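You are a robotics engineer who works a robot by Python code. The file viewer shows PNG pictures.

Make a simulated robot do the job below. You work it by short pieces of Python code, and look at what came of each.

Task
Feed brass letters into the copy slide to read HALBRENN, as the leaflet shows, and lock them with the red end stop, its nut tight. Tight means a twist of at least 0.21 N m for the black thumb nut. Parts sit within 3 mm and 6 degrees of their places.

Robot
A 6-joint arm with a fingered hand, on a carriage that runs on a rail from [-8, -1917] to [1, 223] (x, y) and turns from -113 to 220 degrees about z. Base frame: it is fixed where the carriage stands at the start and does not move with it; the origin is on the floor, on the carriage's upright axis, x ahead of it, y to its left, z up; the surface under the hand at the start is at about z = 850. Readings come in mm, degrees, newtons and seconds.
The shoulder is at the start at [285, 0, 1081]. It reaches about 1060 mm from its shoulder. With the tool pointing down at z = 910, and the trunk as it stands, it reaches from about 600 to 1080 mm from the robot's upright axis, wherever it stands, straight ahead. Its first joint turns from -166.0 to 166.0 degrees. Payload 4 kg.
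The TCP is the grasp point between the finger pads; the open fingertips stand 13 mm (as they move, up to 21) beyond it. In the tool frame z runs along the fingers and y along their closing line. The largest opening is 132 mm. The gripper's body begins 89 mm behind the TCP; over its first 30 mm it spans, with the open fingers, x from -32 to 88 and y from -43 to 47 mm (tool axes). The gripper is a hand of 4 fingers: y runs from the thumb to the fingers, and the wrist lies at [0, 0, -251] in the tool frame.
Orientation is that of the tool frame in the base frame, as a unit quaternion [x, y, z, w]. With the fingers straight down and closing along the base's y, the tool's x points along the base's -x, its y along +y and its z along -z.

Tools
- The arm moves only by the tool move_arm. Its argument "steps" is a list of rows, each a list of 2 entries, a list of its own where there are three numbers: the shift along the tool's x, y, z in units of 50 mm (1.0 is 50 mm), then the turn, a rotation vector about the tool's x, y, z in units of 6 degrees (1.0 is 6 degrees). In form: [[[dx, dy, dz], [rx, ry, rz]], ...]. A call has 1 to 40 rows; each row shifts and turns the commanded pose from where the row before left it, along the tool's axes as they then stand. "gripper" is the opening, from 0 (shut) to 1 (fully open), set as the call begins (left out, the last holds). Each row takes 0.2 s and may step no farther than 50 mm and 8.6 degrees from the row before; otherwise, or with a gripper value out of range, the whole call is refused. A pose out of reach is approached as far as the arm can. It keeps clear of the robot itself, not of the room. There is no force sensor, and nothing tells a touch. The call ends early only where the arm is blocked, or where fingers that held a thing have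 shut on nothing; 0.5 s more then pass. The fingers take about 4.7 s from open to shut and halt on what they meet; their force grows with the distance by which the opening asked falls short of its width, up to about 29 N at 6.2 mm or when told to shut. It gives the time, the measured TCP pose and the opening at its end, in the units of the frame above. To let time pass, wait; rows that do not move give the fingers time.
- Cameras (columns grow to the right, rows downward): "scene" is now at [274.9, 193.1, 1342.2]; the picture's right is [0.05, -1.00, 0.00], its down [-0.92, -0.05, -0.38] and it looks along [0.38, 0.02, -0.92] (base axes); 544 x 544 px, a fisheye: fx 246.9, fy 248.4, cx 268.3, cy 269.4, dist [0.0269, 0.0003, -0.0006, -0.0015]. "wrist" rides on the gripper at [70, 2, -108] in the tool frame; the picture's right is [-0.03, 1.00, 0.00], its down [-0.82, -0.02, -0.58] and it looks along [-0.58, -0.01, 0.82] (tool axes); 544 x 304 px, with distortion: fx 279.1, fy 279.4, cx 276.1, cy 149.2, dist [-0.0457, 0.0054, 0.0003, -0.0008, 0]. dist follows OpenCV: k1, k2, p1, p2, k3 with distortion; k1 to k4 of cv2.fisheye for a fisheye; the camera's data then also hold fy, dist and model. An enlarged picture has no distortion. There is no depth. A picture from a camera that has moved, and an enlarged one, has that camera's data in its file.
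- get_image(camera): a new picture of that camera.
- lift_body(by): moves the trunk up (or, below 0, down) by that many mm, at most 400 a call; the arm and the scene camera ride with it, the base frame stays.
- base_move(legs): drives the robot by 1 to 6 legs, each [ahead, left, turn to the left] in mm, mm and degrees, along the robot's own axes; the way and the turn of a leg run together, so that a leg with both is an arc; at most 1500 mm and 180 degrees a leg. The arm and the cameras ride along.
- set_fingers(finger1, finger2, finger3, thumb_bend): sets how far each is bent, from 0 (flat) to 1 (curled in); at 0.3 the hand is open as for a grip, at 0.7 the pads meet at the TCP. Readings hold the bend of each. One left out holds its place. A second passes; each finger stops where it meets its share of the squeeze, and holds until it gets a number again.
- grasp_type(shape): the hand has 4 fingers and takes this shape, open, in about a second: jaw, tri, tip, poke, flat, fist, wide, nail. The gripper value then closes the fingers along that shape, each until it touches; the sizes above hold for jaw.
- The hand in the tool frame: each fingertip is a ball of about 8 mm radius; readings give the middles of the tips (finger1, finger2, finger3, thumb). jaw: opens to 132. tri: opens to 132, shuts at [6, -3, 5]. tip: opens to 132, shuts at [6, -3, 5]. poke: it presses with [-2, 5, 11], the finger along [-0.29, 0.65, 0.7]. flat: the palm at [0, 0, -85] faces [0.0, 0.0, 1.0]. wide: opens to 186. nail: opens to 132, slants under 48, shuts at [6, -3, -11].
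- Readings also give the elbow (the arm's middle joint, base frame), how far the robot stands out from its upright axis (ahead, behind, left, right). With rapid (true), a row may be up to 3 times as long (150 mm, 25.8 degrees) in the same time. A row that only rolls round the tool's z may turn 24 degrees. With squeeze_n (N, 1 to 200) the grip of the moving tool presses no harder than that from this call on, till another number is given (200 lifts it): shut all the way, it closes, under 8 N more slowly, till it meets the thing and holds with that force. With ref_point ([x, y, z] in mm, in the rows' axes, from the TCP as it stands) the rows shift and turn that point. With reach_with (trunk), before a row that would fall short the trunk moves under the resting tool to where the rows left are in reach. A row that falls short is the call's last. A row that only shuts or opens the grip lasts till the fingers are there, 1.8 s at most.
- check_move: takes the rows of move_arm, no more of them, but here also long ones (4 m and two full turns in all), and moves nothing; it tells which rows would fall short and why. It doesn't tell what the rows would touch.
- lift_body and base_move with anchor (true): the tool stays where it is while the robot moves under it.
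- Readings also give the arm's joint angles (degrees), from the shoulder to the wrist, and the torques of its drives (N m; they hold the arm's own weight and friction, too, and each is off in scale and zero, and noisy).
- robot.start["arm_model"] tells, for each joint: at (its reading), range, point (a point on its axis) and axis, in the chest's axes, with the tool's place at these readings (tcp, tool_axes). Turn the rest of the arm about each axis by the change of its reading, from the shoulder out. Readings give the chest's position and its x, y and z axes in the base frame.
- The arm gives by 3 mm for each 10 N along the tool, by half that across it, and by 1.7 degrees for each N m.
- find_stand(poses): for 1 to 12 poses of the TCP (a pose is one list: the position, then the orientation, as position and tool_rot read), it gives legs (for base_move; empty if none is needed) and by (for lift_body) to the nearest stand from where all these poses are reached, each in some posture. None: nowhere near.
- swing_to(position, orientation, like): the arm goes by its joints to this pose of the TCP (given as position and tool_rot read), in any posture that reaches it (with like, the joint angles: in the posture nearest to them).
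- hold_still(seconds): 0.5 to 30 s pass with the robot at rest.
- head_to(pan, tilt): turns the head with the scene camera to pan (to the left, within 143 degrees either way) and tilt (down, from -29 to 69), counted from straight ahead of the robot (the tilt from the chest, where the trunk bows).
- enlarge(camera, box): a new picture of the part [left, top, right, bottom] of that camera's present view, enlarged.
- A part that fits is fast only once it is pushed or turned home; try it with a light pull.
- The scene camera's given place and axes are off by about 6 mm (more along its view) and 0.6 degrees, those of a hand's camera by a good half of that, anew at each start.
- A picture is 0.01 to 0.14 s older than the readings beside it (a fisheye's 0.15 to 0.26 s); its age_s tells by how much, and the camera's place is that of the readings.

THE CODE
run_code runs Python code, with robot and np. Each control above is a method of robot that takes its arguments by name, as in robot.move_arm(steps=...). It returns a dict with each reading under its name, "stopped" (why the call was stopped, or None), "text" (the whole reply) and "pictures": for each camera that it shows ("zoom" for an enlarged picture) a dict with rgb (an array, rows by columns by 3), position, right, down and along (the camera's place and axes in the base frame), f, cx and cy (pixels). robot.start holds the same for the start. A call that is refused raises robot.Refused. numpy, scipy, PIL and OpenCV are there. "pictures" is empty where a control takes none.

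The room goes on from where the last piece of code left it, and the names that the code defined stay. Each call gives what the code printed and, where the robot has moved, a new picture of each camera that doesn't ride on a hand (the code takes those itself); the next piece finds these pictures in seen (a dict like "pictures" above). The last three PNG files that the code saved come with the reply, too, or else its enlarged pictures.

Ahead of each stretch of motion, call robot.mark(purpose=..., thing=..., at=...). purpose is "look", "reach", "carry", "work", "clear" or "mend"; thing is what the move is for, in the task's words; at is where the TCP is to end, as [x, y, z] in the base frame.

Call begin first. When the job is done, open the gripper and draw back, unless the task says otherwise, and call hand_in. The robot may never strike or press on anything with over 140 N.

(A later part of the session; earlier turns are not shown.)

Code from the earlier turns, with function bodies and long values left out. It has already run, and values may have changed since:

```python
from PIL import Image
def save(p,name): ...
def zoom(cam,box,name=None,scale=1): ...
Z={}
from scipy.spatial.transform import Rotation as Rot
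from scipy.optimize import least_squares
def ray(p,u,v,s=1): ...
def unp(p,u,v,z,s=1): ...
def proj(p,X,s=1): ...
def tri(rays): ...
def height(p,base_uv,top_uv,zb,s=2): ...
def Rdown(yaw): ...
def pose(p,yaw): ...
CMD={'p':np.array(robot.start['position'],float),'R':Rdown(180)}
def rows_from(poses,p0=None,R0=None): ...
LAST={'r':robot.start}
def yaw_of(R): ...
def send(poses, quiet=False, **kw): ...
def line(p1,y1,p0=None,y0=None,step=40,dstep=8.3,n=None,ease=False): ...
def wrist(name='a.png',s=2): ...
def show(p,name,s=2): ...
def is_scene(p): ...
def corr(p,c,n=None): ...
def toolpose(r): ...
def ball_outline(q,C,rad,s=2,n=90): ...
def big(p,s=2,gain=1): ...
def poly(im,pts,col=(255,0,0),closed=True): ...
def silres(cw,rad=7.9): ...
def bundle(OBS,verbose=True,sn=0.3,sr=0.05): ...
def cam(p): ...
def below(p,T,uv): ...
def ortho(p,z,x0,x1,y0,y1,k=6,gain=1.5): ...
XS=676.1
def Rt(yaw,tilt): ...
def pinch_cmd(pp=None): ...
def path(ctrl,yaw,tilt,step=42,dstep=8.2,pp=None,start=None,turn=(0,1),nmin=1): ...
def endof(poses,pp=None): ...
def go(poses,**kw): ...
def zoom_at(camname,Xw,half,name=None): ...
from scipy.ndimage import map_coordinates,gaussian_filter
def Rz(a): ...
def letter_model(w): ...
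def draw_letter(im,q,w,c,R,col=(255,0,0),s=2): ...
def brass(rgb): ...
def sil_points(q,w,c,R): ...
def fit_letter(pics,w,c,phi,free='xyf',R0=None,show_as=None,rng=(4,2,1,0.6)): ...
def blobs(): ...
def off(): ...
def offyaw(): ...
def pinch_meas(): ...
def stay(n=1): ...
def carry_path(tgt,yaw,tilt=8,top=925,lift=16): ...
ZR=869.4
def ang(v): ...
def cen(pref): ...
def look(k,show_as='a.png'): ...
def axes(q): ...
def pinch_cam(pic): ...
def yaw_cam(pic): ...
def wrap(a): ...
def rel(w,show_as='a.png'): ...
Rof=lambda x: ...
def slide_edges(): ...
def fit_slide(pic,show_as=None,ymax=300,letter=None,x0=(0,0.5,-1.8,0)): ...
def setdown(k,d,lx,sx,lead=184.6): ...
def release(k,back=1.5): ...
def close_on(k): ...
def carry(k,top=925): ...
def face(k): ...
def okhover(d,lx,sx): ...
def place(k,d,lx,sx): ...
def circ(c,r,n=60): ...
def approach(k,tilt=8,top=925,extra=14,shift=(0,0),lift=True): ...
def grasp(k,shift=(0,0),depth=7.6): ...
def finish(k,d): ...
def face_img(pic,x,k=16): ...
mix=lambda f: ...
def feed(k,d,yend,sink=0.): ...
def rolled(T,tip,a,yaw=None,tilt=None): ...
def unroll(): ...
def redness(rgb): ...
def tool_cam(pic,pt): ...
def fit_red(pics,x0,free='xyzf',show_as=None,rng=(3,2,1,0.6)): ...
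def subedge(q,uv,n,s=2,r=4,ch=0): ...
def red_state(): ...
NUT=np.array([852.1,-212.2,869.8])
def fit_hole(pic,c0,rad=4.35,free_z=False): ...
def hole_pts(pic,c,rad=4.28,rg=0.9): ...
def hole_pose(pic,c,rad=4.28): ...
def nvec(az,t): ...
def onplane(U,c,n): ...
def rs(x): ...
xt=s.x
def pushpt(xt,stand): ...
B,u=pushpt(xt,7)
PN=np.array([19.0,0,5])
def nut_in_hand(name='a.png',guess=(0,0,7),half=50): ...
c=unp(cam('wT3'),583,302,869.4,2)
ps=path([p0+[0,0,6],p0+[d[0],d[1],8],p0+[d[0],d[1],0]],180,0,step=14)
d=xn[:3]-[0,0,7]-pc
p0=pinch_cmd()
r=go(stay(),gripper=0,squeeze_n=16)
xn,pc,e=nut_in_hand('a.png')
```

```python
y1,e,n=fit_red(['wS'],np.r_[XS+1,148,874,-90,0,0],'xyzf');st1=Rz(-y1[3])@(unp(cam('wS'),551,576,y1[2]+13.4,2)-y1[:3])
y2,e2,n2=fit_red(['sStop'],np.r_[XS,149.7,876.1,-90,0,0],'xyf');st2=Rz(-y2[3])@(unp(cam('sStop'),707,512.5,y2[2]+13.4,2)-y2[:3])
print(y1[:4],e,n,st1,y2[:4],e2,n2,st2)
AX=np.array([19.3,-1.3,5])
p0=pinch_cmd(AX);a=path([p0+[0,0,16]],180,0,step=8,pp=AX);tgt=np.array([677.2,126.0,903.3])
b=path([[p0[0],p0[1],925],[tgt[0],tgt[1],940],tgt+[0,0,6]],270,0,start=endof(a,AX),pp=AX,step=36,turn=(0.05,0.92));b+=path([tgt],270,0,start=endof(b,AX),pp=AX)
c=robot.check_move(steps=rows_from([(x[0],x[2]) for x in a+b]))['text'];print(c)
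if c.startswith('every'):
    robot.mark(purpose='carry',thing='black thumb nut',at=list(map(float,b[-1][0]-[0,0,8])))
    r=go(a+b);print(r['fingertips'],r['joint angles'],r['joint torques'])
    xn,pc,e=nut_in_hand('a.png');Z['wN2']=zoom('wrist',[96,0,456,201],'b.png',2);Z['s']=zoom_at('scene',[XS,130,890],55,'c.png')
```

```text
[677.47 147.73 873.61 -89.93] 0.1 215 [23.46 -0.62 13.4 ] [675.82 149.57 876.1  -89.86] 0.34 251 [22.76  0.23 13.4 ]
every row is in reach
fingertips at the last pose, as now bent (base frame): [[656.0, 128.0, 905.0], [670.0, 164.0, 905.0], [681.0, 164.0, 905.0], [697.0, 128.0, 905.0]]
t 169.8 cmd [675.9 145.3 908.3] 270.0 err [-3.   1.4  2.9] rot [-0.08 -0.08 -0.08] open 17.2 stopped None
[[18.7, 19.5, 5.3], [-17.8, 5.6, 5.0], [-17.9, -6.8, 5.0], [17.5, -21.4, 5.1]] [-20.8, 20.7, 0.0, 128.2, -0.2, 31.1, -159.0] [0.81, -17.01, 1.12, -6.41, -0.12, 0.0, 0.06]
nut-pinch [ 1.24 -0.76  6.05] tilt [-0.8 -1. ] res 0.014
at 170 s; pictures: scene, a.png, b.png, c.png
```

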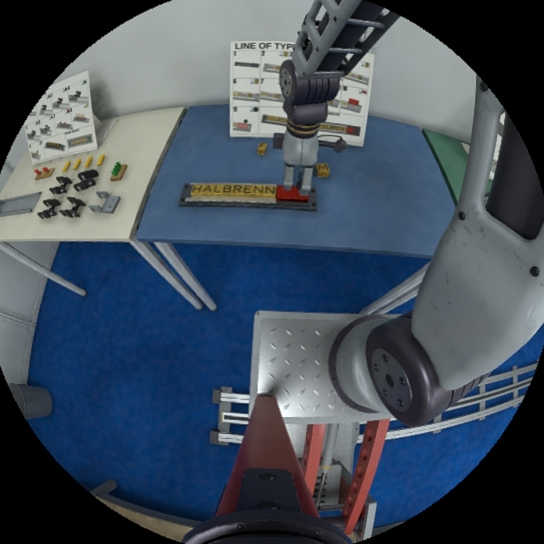

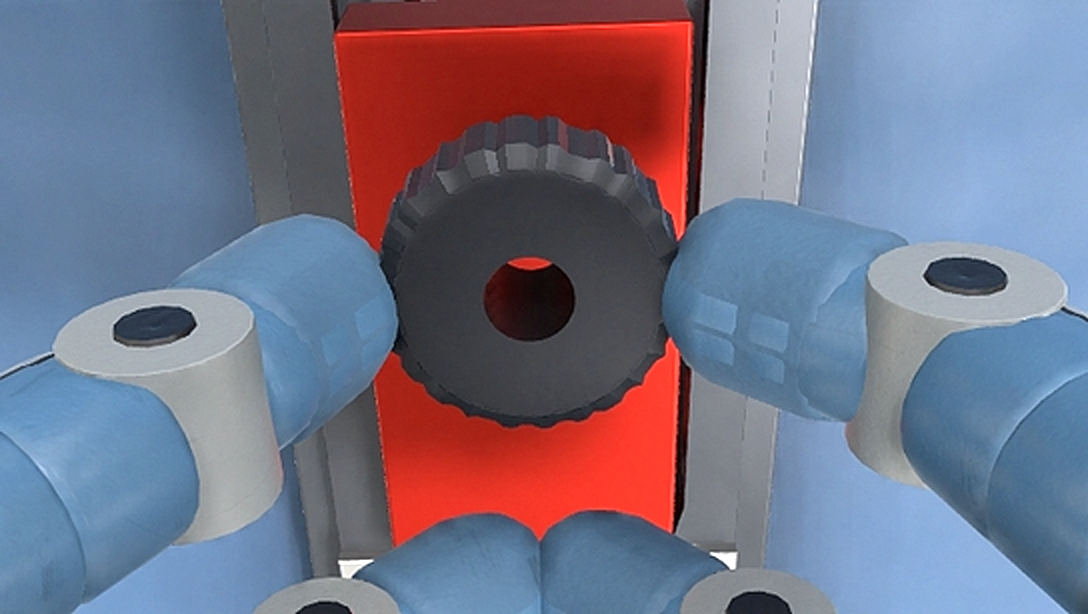

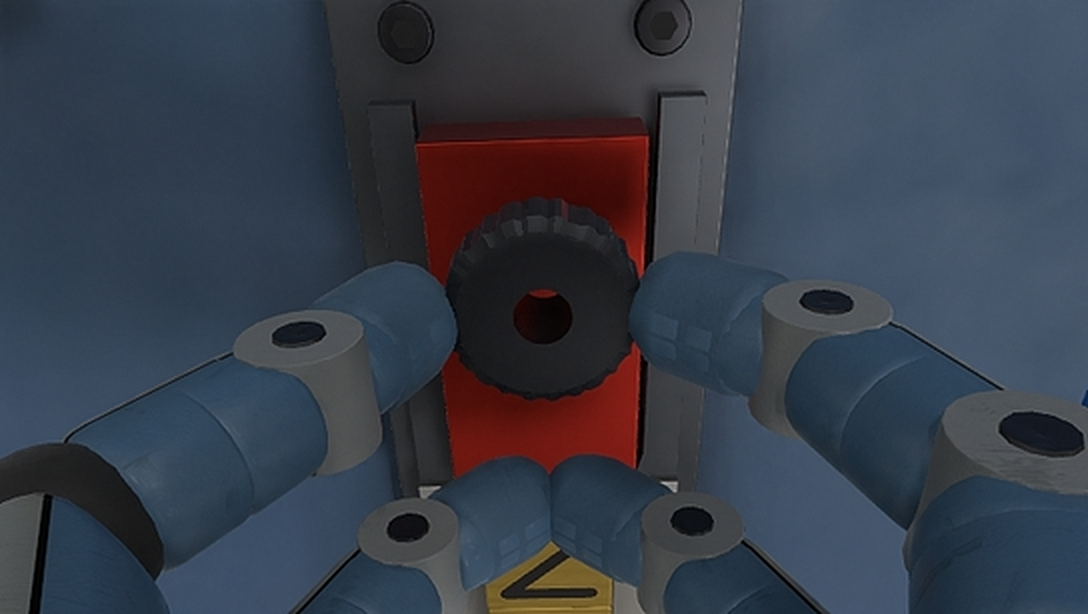

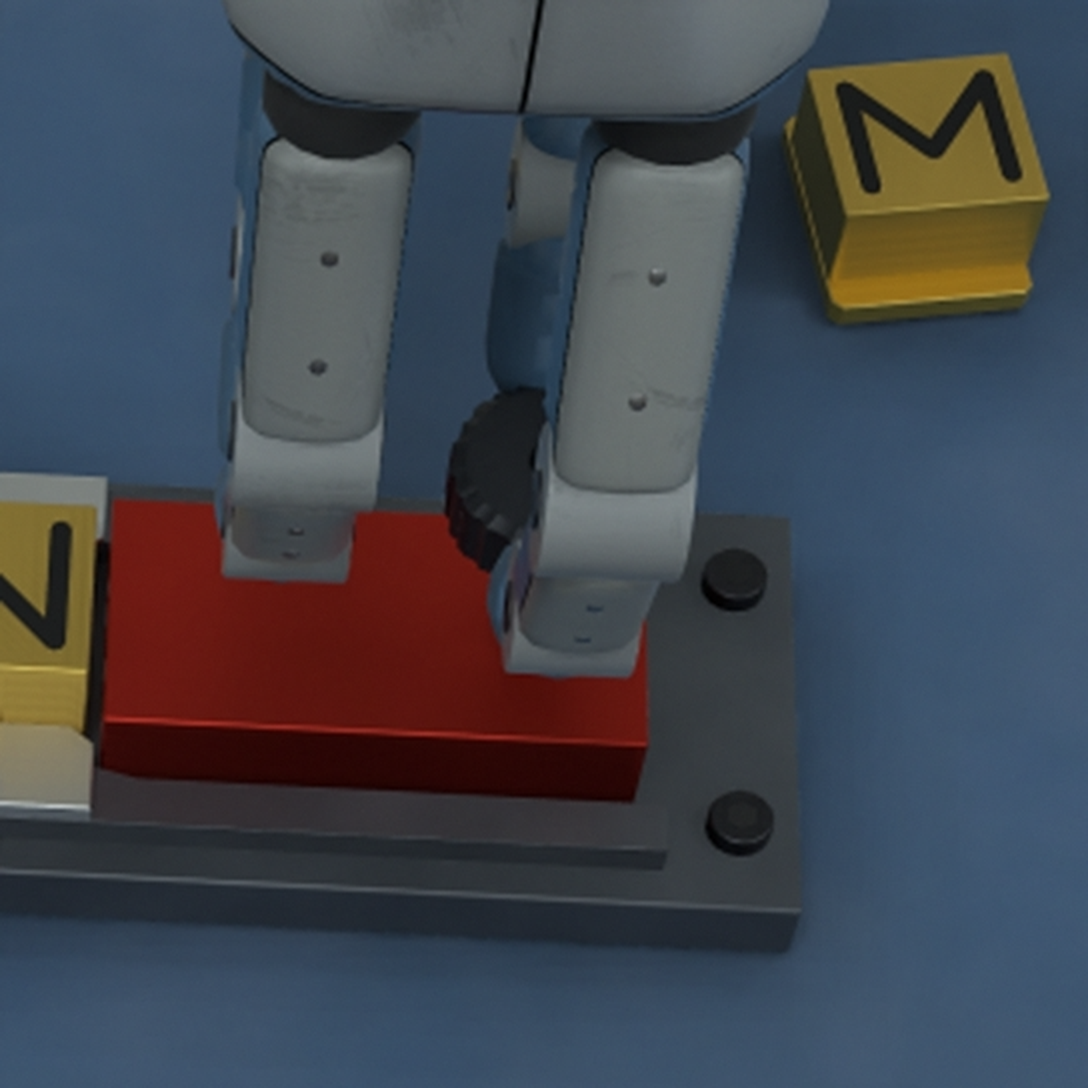

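```python
def stud_cam(pic,show_as=None):
    y,e,n=fit_red([pic],np.r_[XS+0.5,149.5,874,-90,0,0],'xyzf',show_as=show_as,rng=(4,3,2,1,0.6));print('stop',y[:4],e,n)
    return y[:3]+Rz(y[3])@[23.1,-0.55,13.4]
S=stud_cam('wN2','a.png');S2=stud_cam('wN');print(S,S2)
nb=pc+[1.3,-0.95,6.5-16.8];print('nut bottom - stud top',nb-S,nb-S2)
q=cam('s');print('scene: nut left edge',unp(q,*subedge(q,(447,495),(1,0)),906),unp(q,*subedge(q,(91,780),(1,0)),ZR))
```

```text
stop [674.33 150.14 874.74 -89.95] 0.11 127
stop [674.35 138.77 874.6  -89.94] 0.11 164
[673.8  127.04 888.14] [673.83 115.66 888.  ]
nut bottom - stud top [-0.8   0.77  5.7 ] [-0.84 12.14  5.83]
scene: nut left edge [672.37 143.26 906.  ] [650.99 189.11 869.4 ]
at 170 s; pictures: a.png
```

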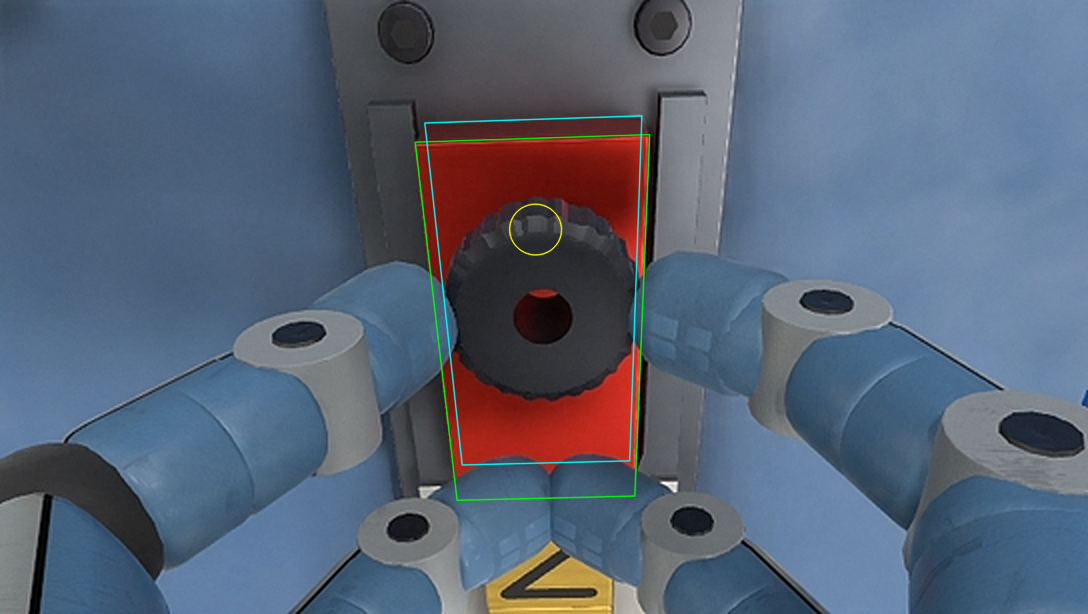

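```python
def nut_state(tag=None):
    xn,pc,e=nut_in_hand('a.png');Z['wN2']=zoom('wrist',[66,0,486,235],'b.png',2);S=stud_cam('wN2')
    print('nut top - stud top',xn[:3]-S,'pinch-stud',pc-S,'bottom over stop',round(xn[2]-S[2]-16.8+13.4,2))
    Z['s']=zoom_at('scene',[XS,130,885],50,'c.png');r=LAST['r'];print(r['fingertips'],r['joint angles'][-1],r['joint torques'])
    return xn,pc,S
p0=pinch_cmd(AX);a=path([p0+[0.9,-1.7,-1.5]],270,0,pp=AX);b=path([p0+[0.9,-1.7,-8]],270,0,pp=AX,step=2.2,start=endof(a,AX))
r=go(a+b);xn,pc,S=nut_state()
```

```text
t 171.1 cmd [676.8 143.6 900.3] 270.0 err [-0.3  0.3  1.4] rot [-0.08 -0.08 -0.32] open 17.0 stopped None
nut-pinch [ 0.74 -0.9   6.37] tilt [6.46 0.25] res 0.008
stop [673.93 149.45 875.21 -90.  ] 0.1 98
nut top - stud top [ 0.51 -1.87 13.66] pinch-stud [-0.23 -0.96  7.29] bottom over stop 10.26
[[18.7, 20.3, 5.1], [-17.8, 5.6, 5.0], [-17.9, -6.8, 5.0], [17.7, -21.7, 4.7]] -159.4 [0.42, -17.73, 1.2, -6.66, -0.31, -0.34, 0.12]
at 171 s; pictures: scene, a.png, b.png, c.png
```

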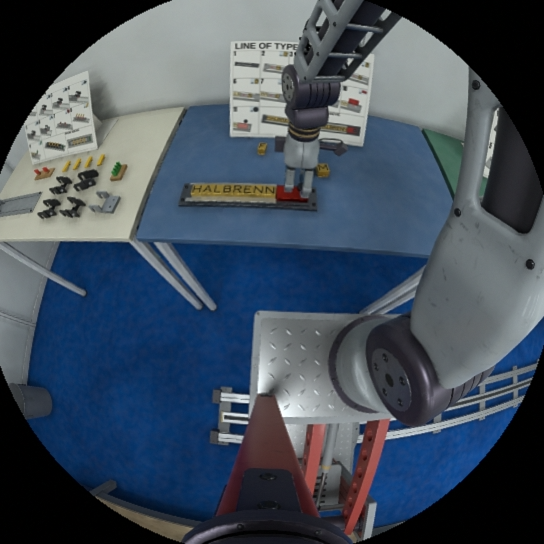

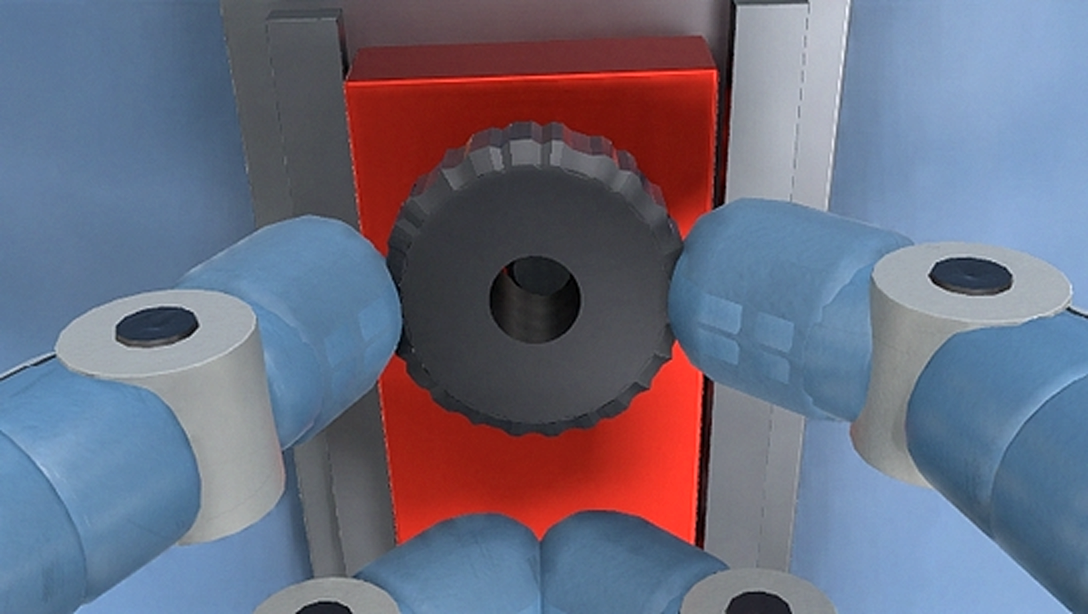

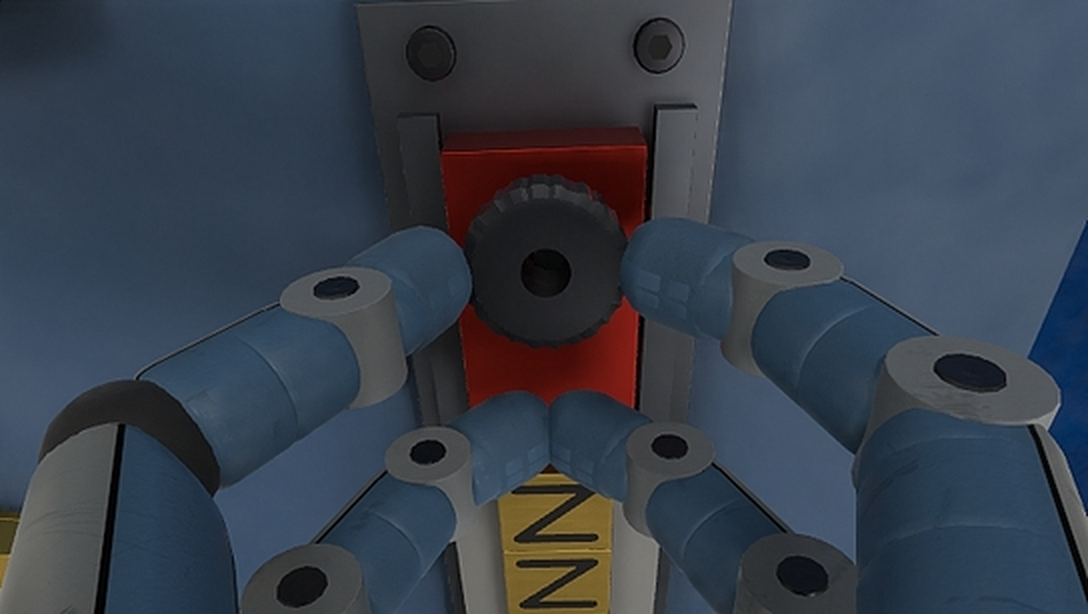

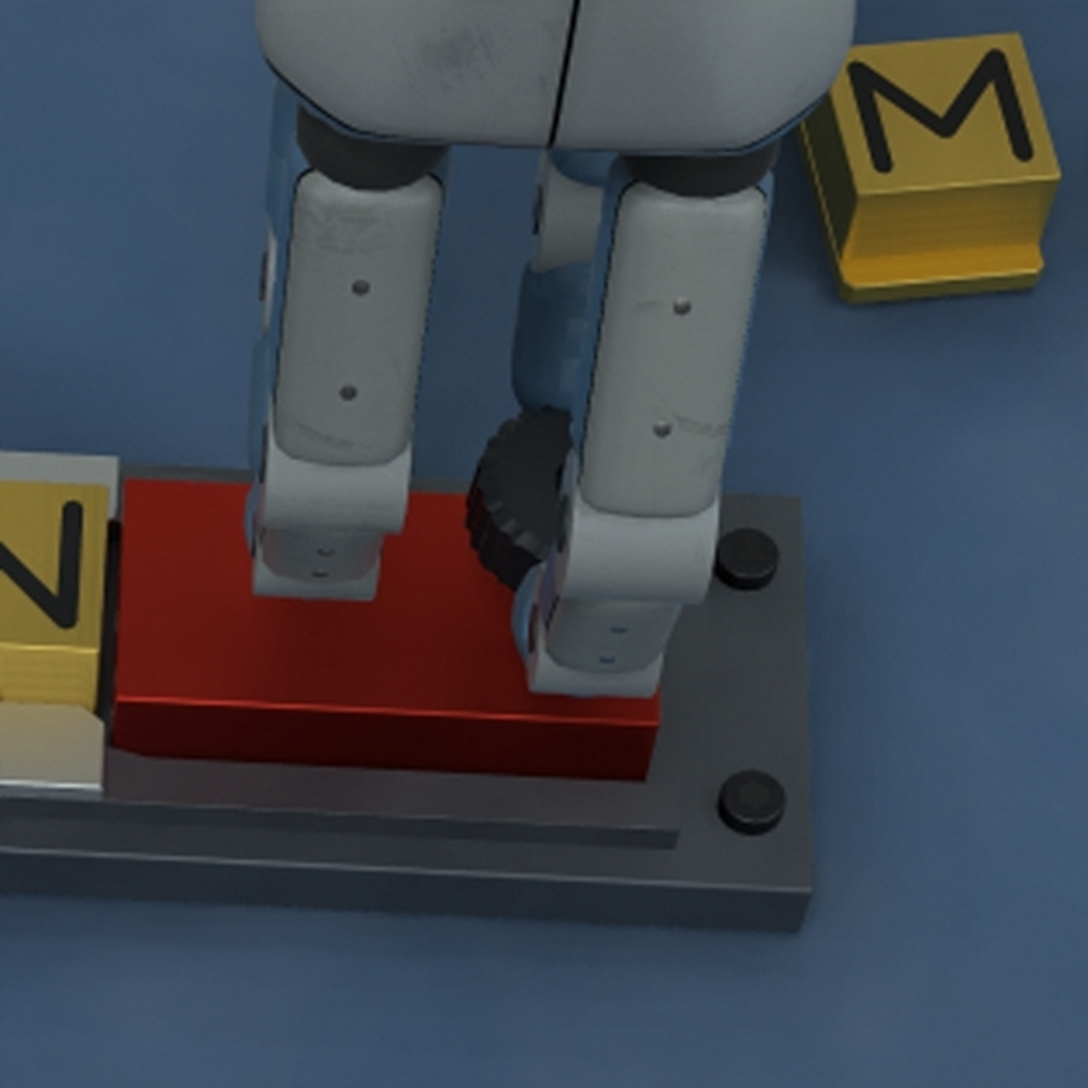

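```python
p0=pinch_cmd(AX);a=path([p0+[-0.6,1.5,-0.3]],270,0,pp=AX);b=path([p0+[-0.6,1.6,-1.8]],270,0,pp=AX,step=1,start=endof(a,AX))
r=go(a+b);xn,pc,S=nut_state()
```

```text
t 171.9 cmd [676.2 145.2 898.5] 270.0 err [-1.5  1.3  1.7] rot [-0.08 -0.08 -0.32] open 17.0 stopped None
nut-pinch [ 0.8  -0.84  6.21] tilt [-1.26 -0.43] res 0.009
stop [672.55 149.4  874.68 -89.89] 0.13 101
nut top - stud top [ 0.15  0.09 12.16] pinch-stud [-0.65  0.94  5.95] bottom over stop 8.76
[[18.7, 20.3, 5.1], [-17.8, 5.6, 5.0], [-17.9, -6.8, 5.0], [17.7, -21.7, 4.7]] -159.1 [0.77, -16.77, 1.02, -6.45, -0.17, -0.16, 0.04]
at 172 s; pictures: scene, a.png, b.png, c.png
```

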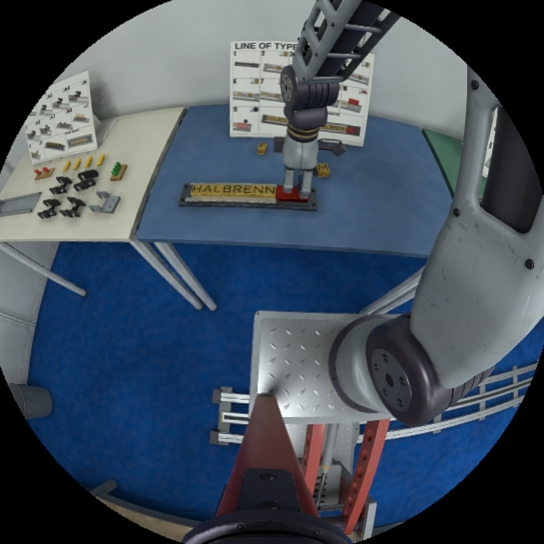

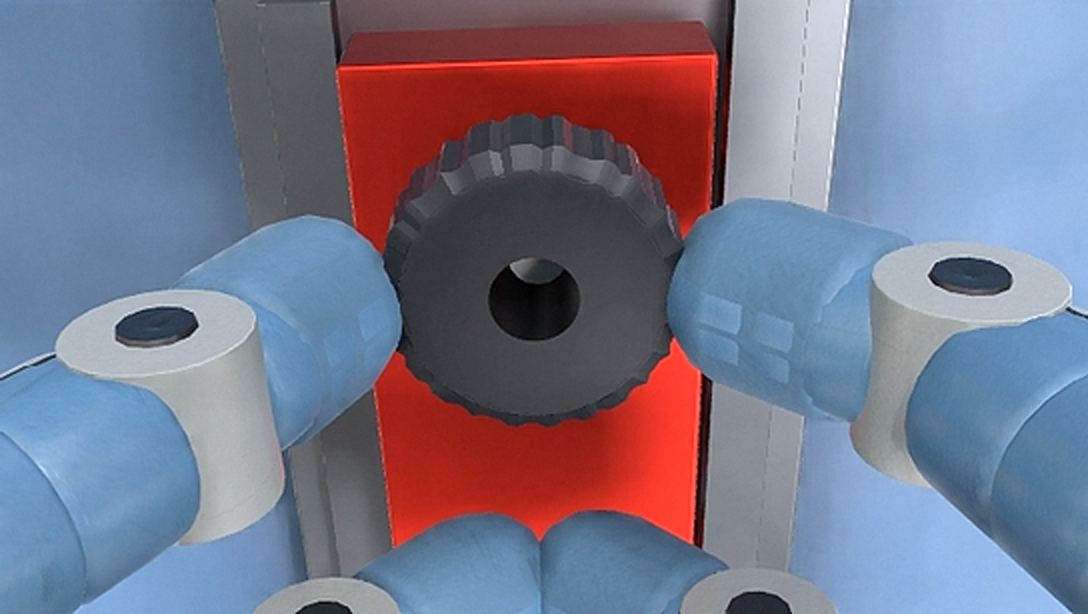

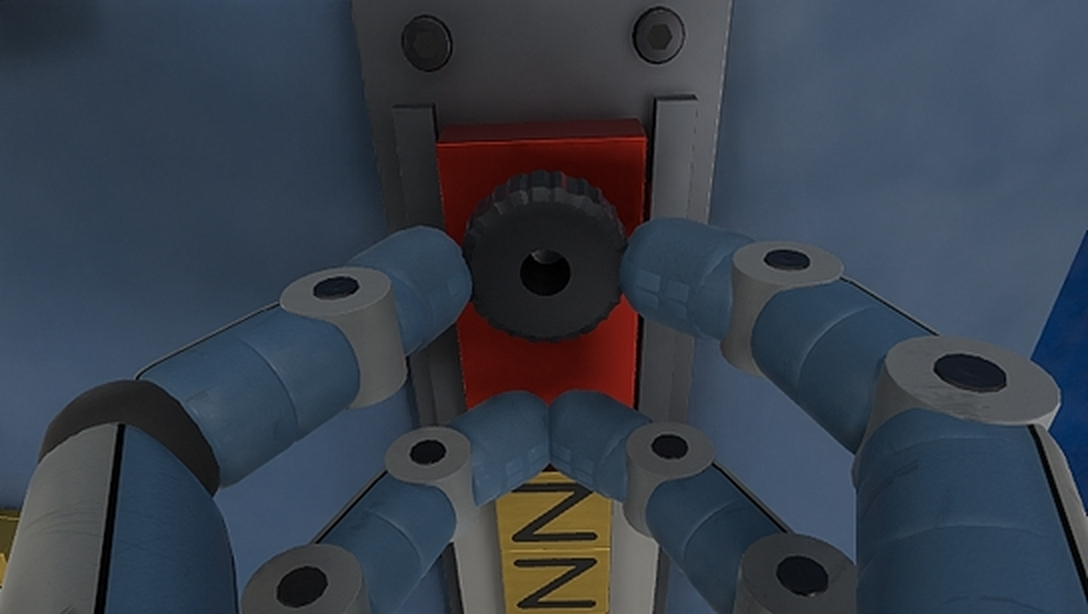

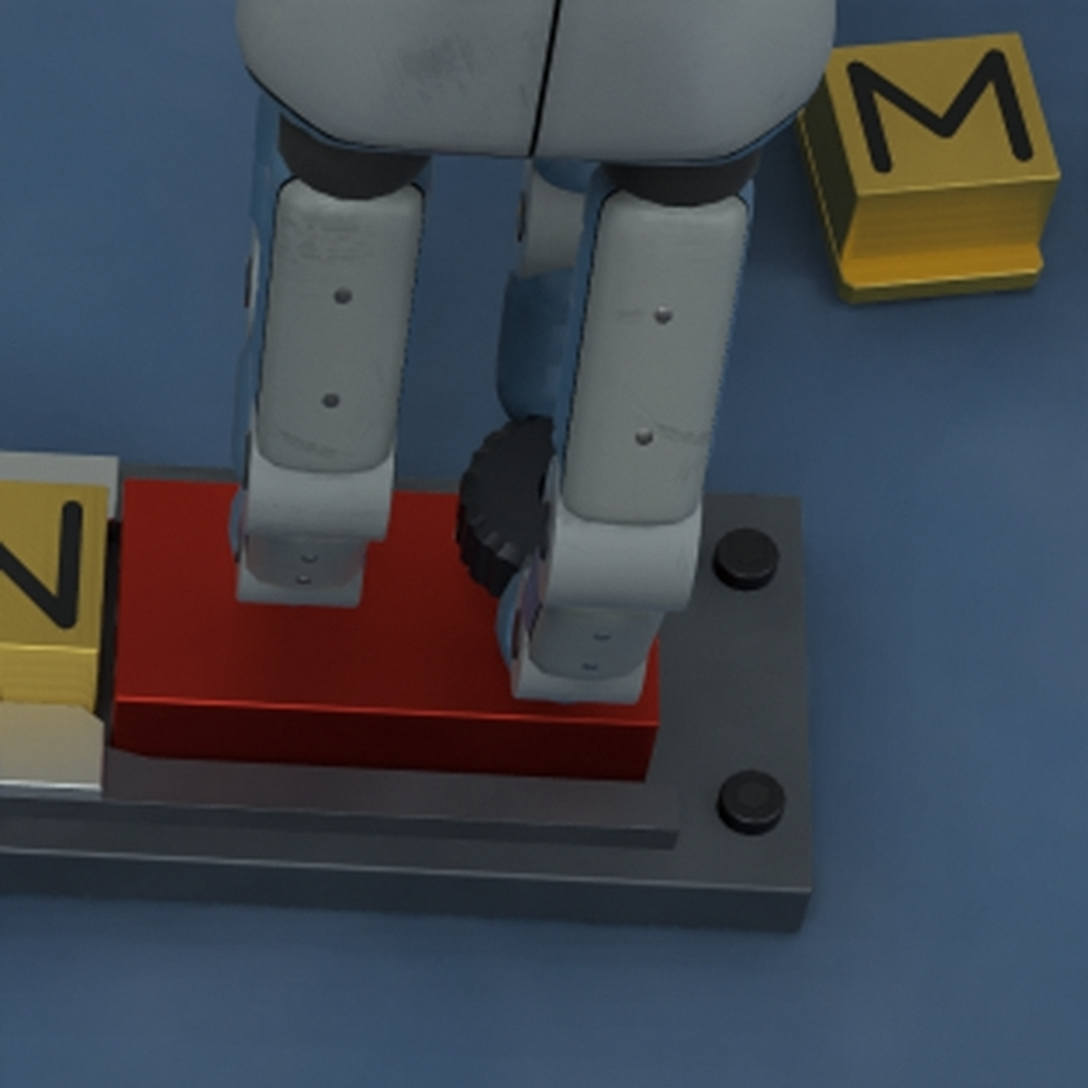

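```python
AX=np.array([19.1,-0.8,5])
def twist(deg,dz=0.,step=15.,dxy=(0,0),**kw):
    n=int(np.ceil(abs(deg)/step-1e-6));p0=pinch_cmd(AX);y0=CMD['yaw'];D=np.array([dxy[0],dxy[1],-dz])/n
    rows=[[list(map(float,Rdown(y0-deg*k/n).T@D/50)),[0.,0.,float(deg/n/6)]] for k in range(n)]
    r=robot.move_arm(steps=rows,ref_point=list(map(float,AX)),**kw)
    CMD['yaw']=y0-deg;CMD['R']=Rdown(CMD['yaw']);CMD['p']=p0+D*n-CMD['R']@AX;LAST['r']=r
    Rm=Rot.from_quat(r['tool_rot']).as_matrix()
    print('t',r['time'],'cmd',CMD['p'],round(CMD['yaw'],1),'err',np.array(r['position'])-CMD['p'],'rot',np.degrees(Rot.from_matrix(Rm@CMD['R'].T).as_rotvec()),'open',r['opening'],'stopped',r['stopped'])
    return r
def nut_state(save=True):
    xn,pc,e=nut_in_hand('a.png',guess=Rdown(CMD['yaw'])@[0.8,-0.8,-6.4]);Z['wN2']=zoom('wrist',[66,0,486,235],'b.png',2)
    try: S=stud_cam('wN2')
    except Exception as ex: S=np.array([XS,126.7,888.]);print('no stop fit')
    print('nut top - stud top',xn[:3]-S,'in tool',Rdown(CMD['yaw']).T@(xn[:3]-pc),'bottom over stop',round(xn[2]-S[2]-16.8+13.4,2))
    Z['s']=zoom_at('scene',[XS,130,885],50,'c.png');r=LAST['r'];print(r['fingertips'],r['joint angles'][-1],r['joint torques'])
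    return xn,pc,S
robot.mark(purpose='work',thing='black thumb nut',at=list(map(float,pinch_cmd(AX)-Rdown(180)@AX-[0,0,2.6])))
r=twist(90,2.6,step=12);xn,pc,S=nut_state()
```

```text
Traceback (most recent call last):
  File "code82", line 19, in <module>
    r=twist(90,2.6,step=12);xn,pc,S=nut_state()
  File "code82", line 6, in twist
    r=robot.move_arm(steps=rows,ref_point=list(map(float,AX)),**kw)
Refused: row 1 steps farther than a row can; nothing moved
at 172 s; pictures: scene
```

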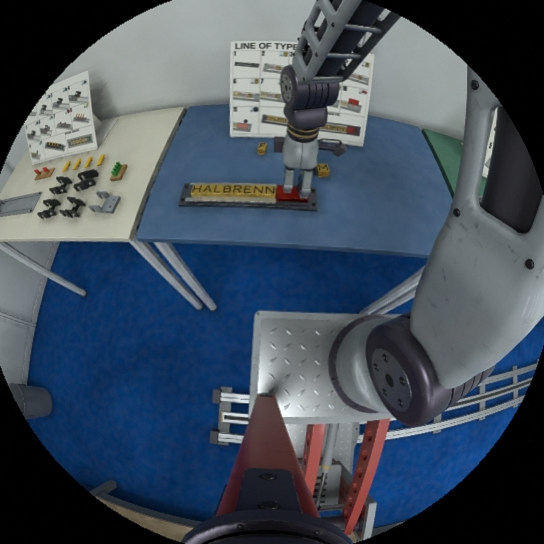

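```python
r=twist(90,2.6,step=8.4);xn,pc,S=nut_state()
```

```text
t 174.5 cmd [696.1 126.9 895.9] 180.0 err [-0.9 -0.1  2.5] rot [ 0.11 -0.    0.11] open 16.1 stopped None
nut-pinch [ 0.51 -0.7   2.77] tilt [  4.55 -24.61] res 0.07
stop [675.02 150.5  874.05 -90.04] 0.1 117
nut top - stud top [0.76 0.42 6.73] in tool [-0.51 -0.7  -2.77] bottom over stop 3.33
[[17.7, 18.6, 3.6], [-17.2, 3.9, 5.4], [-17.9, -6.8, 5.0], [18.7, -20.2, 3.6]] -73.2 [1.1, -17.29, 1.02, -6.38, -0.43, -0.14, 0.08]
at 175 s; pictures: scene, a.png, b.png, c.png
```

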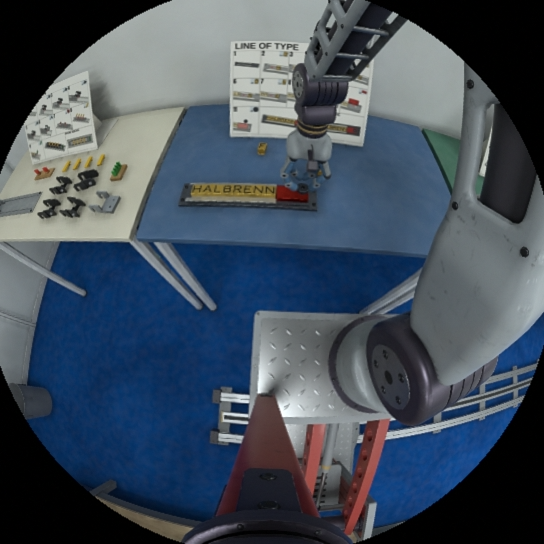

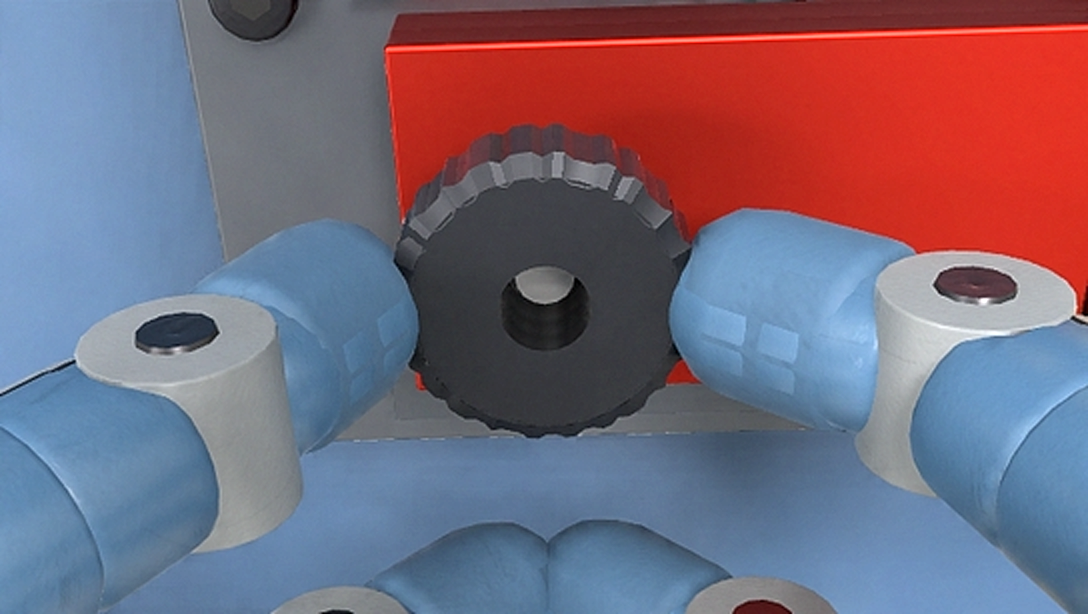

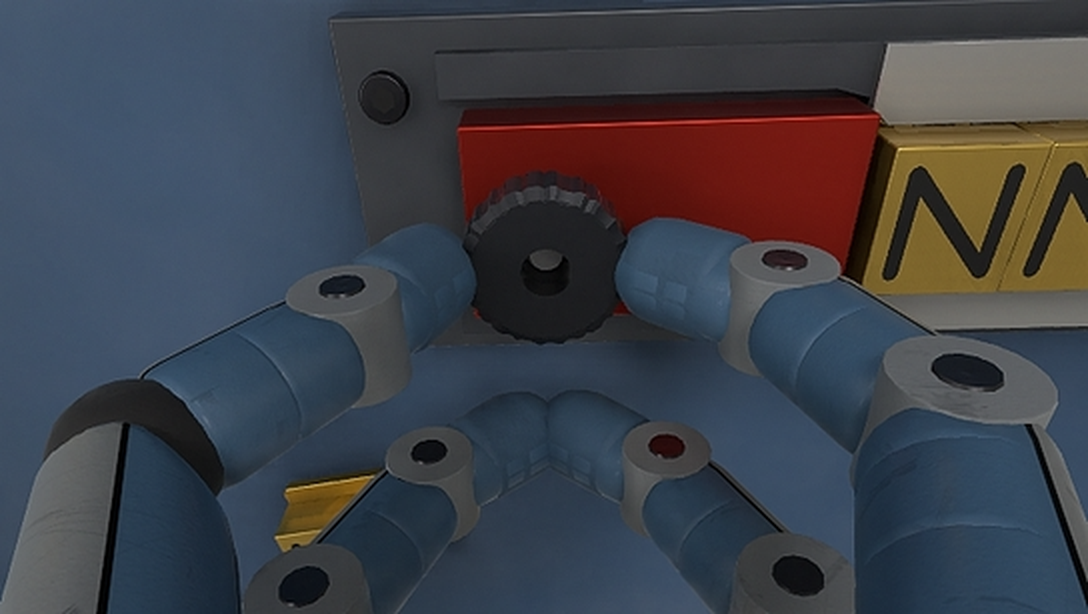

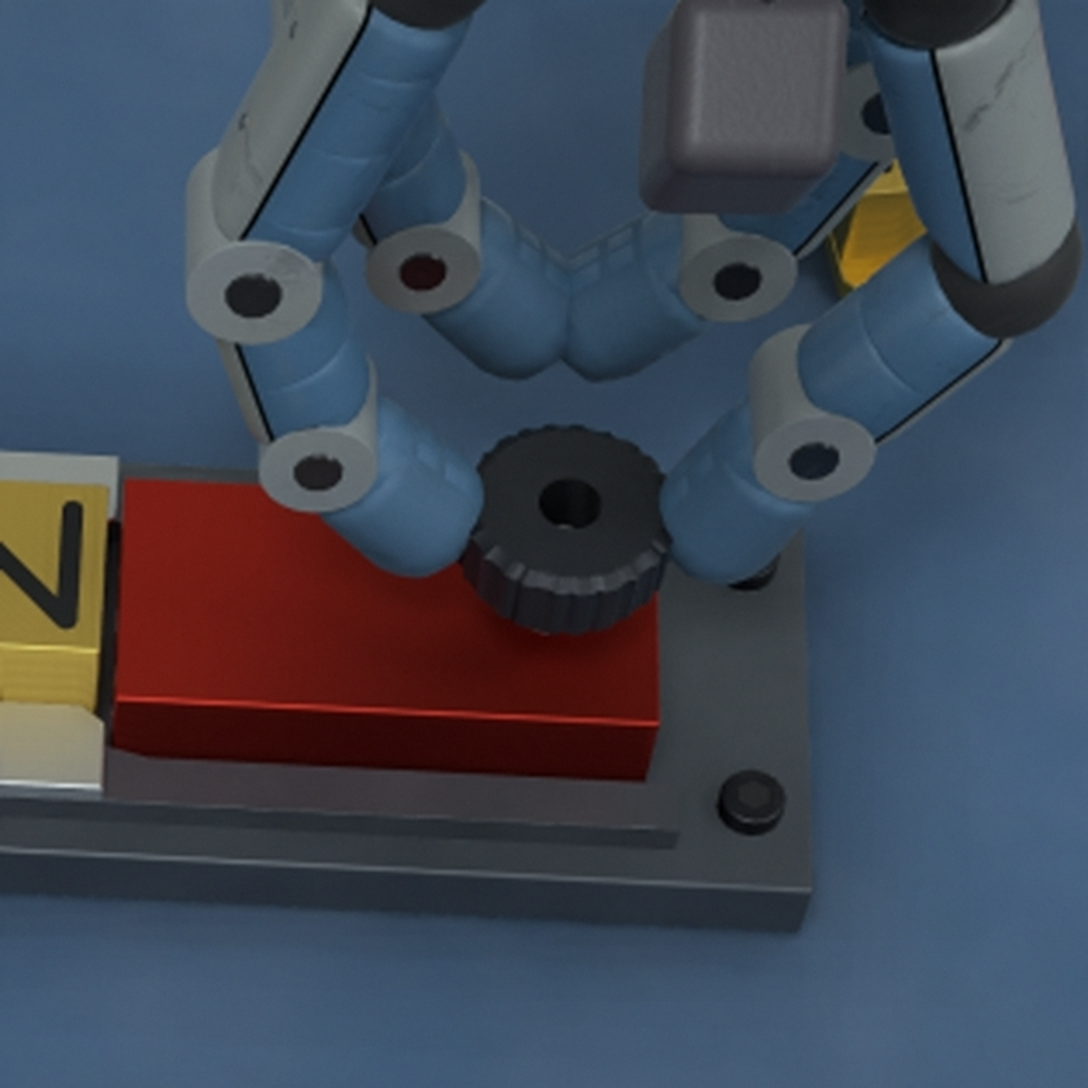

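```python
def hole_pts(pic,c,rad=4.28,rg=0.7):
    q=cam(pic);G=gaussian_filter(q['rgb'].astype(float).mean(2),0.6);pts=[]
    for t in np.linspace(0,2*np.pi,90,endpoint=False):
        rr=np.arange(rad+rg+0.5,rad-rg,-0.01);u=np.array([np.cos(t),np.sin(t),0]);v=map_coordinates(G,proj(q,c+np.outer(rr,u)).T[::-1],order=1)
        ref=np.median(v[:40]);dv=np.abs(v-ref);k=np.argmax(dv>0.25*ref)
        if dv[k]<=0.25*ref or k+22>=len(v): continue
        full=dv[k:k+22].max();k=np.argmax(dv>0.5*full);pts.append(proj(q,c+rr[k]*u))
    return np.array(pts)
def hole_pose(pic,c,rad=4.28,level=False):
    q=cam(pic);o=q['position'];x=np.r_[c,0,0]
    for rg in (2.5,1.0,0.7):
        U=hole_pts(pic,x[:3],rg=rg);D=np.array([ray(q,*u)[1] for u in U])
        def rs(x):
            n=Rot.from_rotvec(np.radians([x[3],x[4],0])).apply([0,0,1]);P=o+D*(((x[:3]-o)@n)/(D@n))[:,None]
            return np.r_[np.linalg.norm(P-x[:3],axis=1)-rad,np.tile(x[3:]*(0.02 if level or rg>1 else 0.0005),5),np.tile((x[2]-c[2])*(0.03 if rg>1 else 0.0005),5)]
        s=least_squares(rs,x,loss='soft_l1',f_scale=0.03);x=s.x
    return x,np.median(np.abs(s.fun[:len(U)]))
def nut_height_scene():
    p=zoom_at('scene',[XS,130,885],50,'c.png');Z['s']=p;q=cam(p)
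    y,e,n=fit_red([p],np.r_[XS,149.6,876.1,-90,0,0],'xyf');ax=y[:3]+Rz(y[3])@[22.76,0.23,0]
    G=q['rgb'].astype(float)[...,2];best=[]
    zs=np.arange(890,908,0.1)
    for z in zs:
        f=lambda r:map_coordinates(G,proj(q,circ([ax[0],ax[1],z],r)).T[::-1],order=1)
        best.append(np.minimum(np.abs(f(4.8)-f(3.8)),25).mean()-np.abs(f(4.8)-f(6)).mean())
    z=zs[int(np.argmax(best))];print('scene: nut top',round(z,2),'bottom over stop',round(z-16.8-876.1,2),'stop',y[:4]);return z
print(hole_pose('wN',pc+[-0.8,-0.8,6.4])[0]-np.r_[S,0,0],pc-S);nut_height_scene()
```

```text
[-0.01  0.43  8.92  0.03 -2.98] [0.25 1.12 3.96]
scene: nut top 897.7 bottom over stop 4.8 stop [675.64 149.62 876.1  -89.96]
at 175 s; pictures: c.png
```

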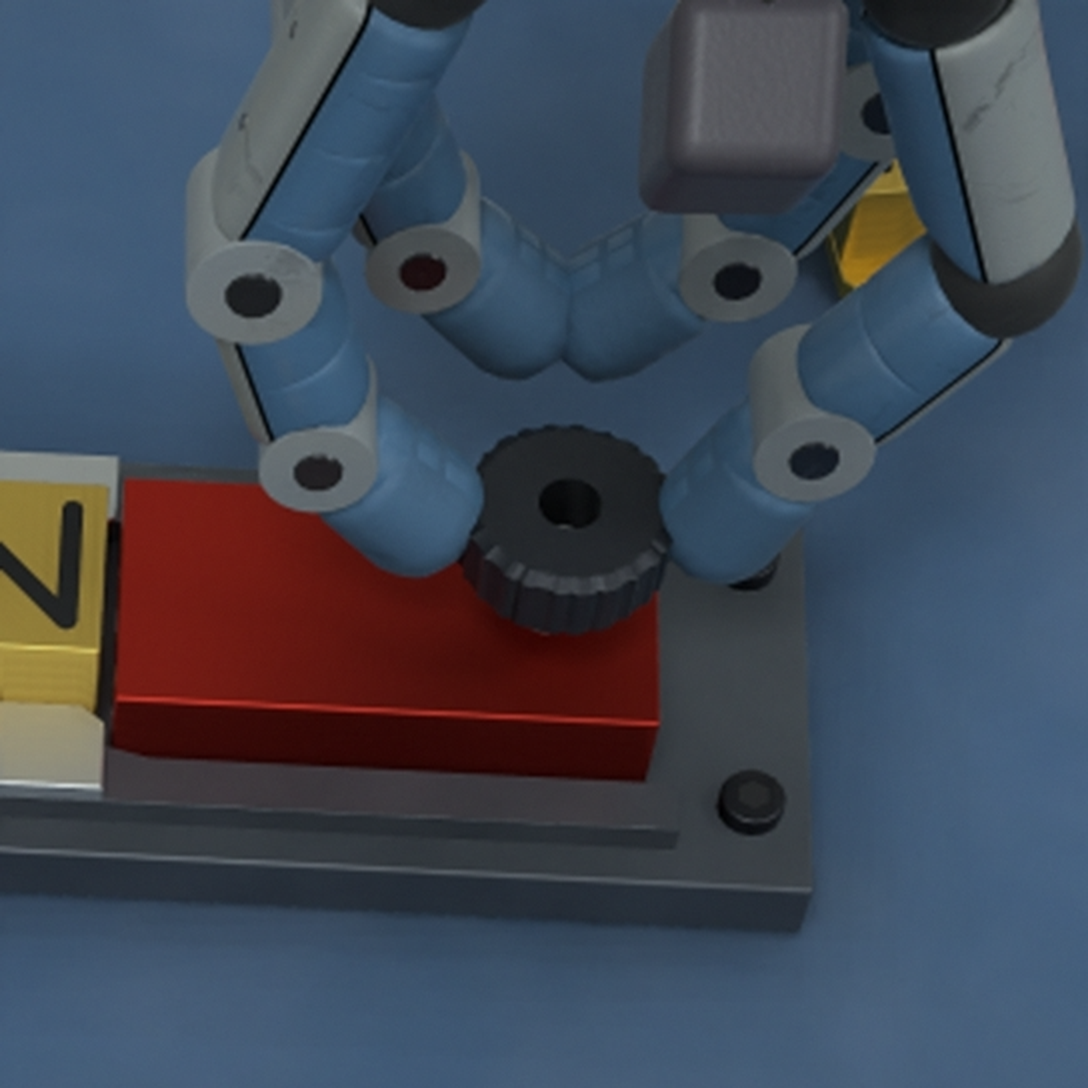

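```python
def nut_state():
    p=robot.get_image(camera='wrist')['pictures']['wrist'];pc=tool_cam(p,PN);g=pc+Rdown(CMD['yaw'])@[0.5,-0.8,-6.0]
    pic=zoom_at('wrist',g,45);Z['wN']=pic;Image.fromarray(big(pic,2,1.8)).save('a.png');xn,e=hole_pose(pic,g,level=True)
    Z['wN2']=zoom('wrist',[66,0,486,235],'b.png',2)
    try: S=stud_cam('wN2')
    except Exception as ex: S=np.array([XS,126.7,888.]);print('no stop fit')
    print('nut top - stud top',xn[:3]-S,xn[3:],round(e,3),'in tool',Rdown(CMD['yaw']).T@(xn[:3]-pc),'bottom over stop',round(xn[2]-S[2]-16.8+13.4,2),'pinch-stud',pc-S)
    z=nut_height_scene();r=LAST['r'];print(r['fingertips'],r['joint angles'][-1],r['joint torques'])
    NS.append((CMD['yaw'],pic,xn,pc,S,z));return xn,pc,S
NS=[]
robot.mark(purpose='work',thing='black thumb nut',at=list(map(float,pinch_cmd(AX)-Rdown(0)@AX-[0,0,2.8])))
r=twist(180,2.8,step=8.4);xn,pc,S=nut_state()
```

```text
t 179.6 cmd [657.9 125.3 893.1] 0.0 err [0.  0.6 4.4] rot [-0.11 -0.11  0.  ] open 16.5 stopped None
stop [674.03 147.06 874.93 -89.62] 0.23 121
nut top - stud top [0.51 0.38 9.78] [0.11 1.49] 0.012 in tool [-0.05 -1.12 -7.1 ] bottom over stop 6.38 pinch-stud [ 0.56 -0.75  2.68]
scene: nut top 897.1 bottom over stop 4.2 stop [675.74 149.68 876.1  -89.99]
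[[17.7, 18.6, 3.6], [-17.2, 3.9, 5.4], [-17.9, -6.8, 5.0], [17.5, -20.1, 3.8]] 109.0 [0.84, -14.91, 1.08, -6.17, -0.17, -0.53, 0.1]
at 180 s; pictures: scene, a.png, b.png, c.png
```

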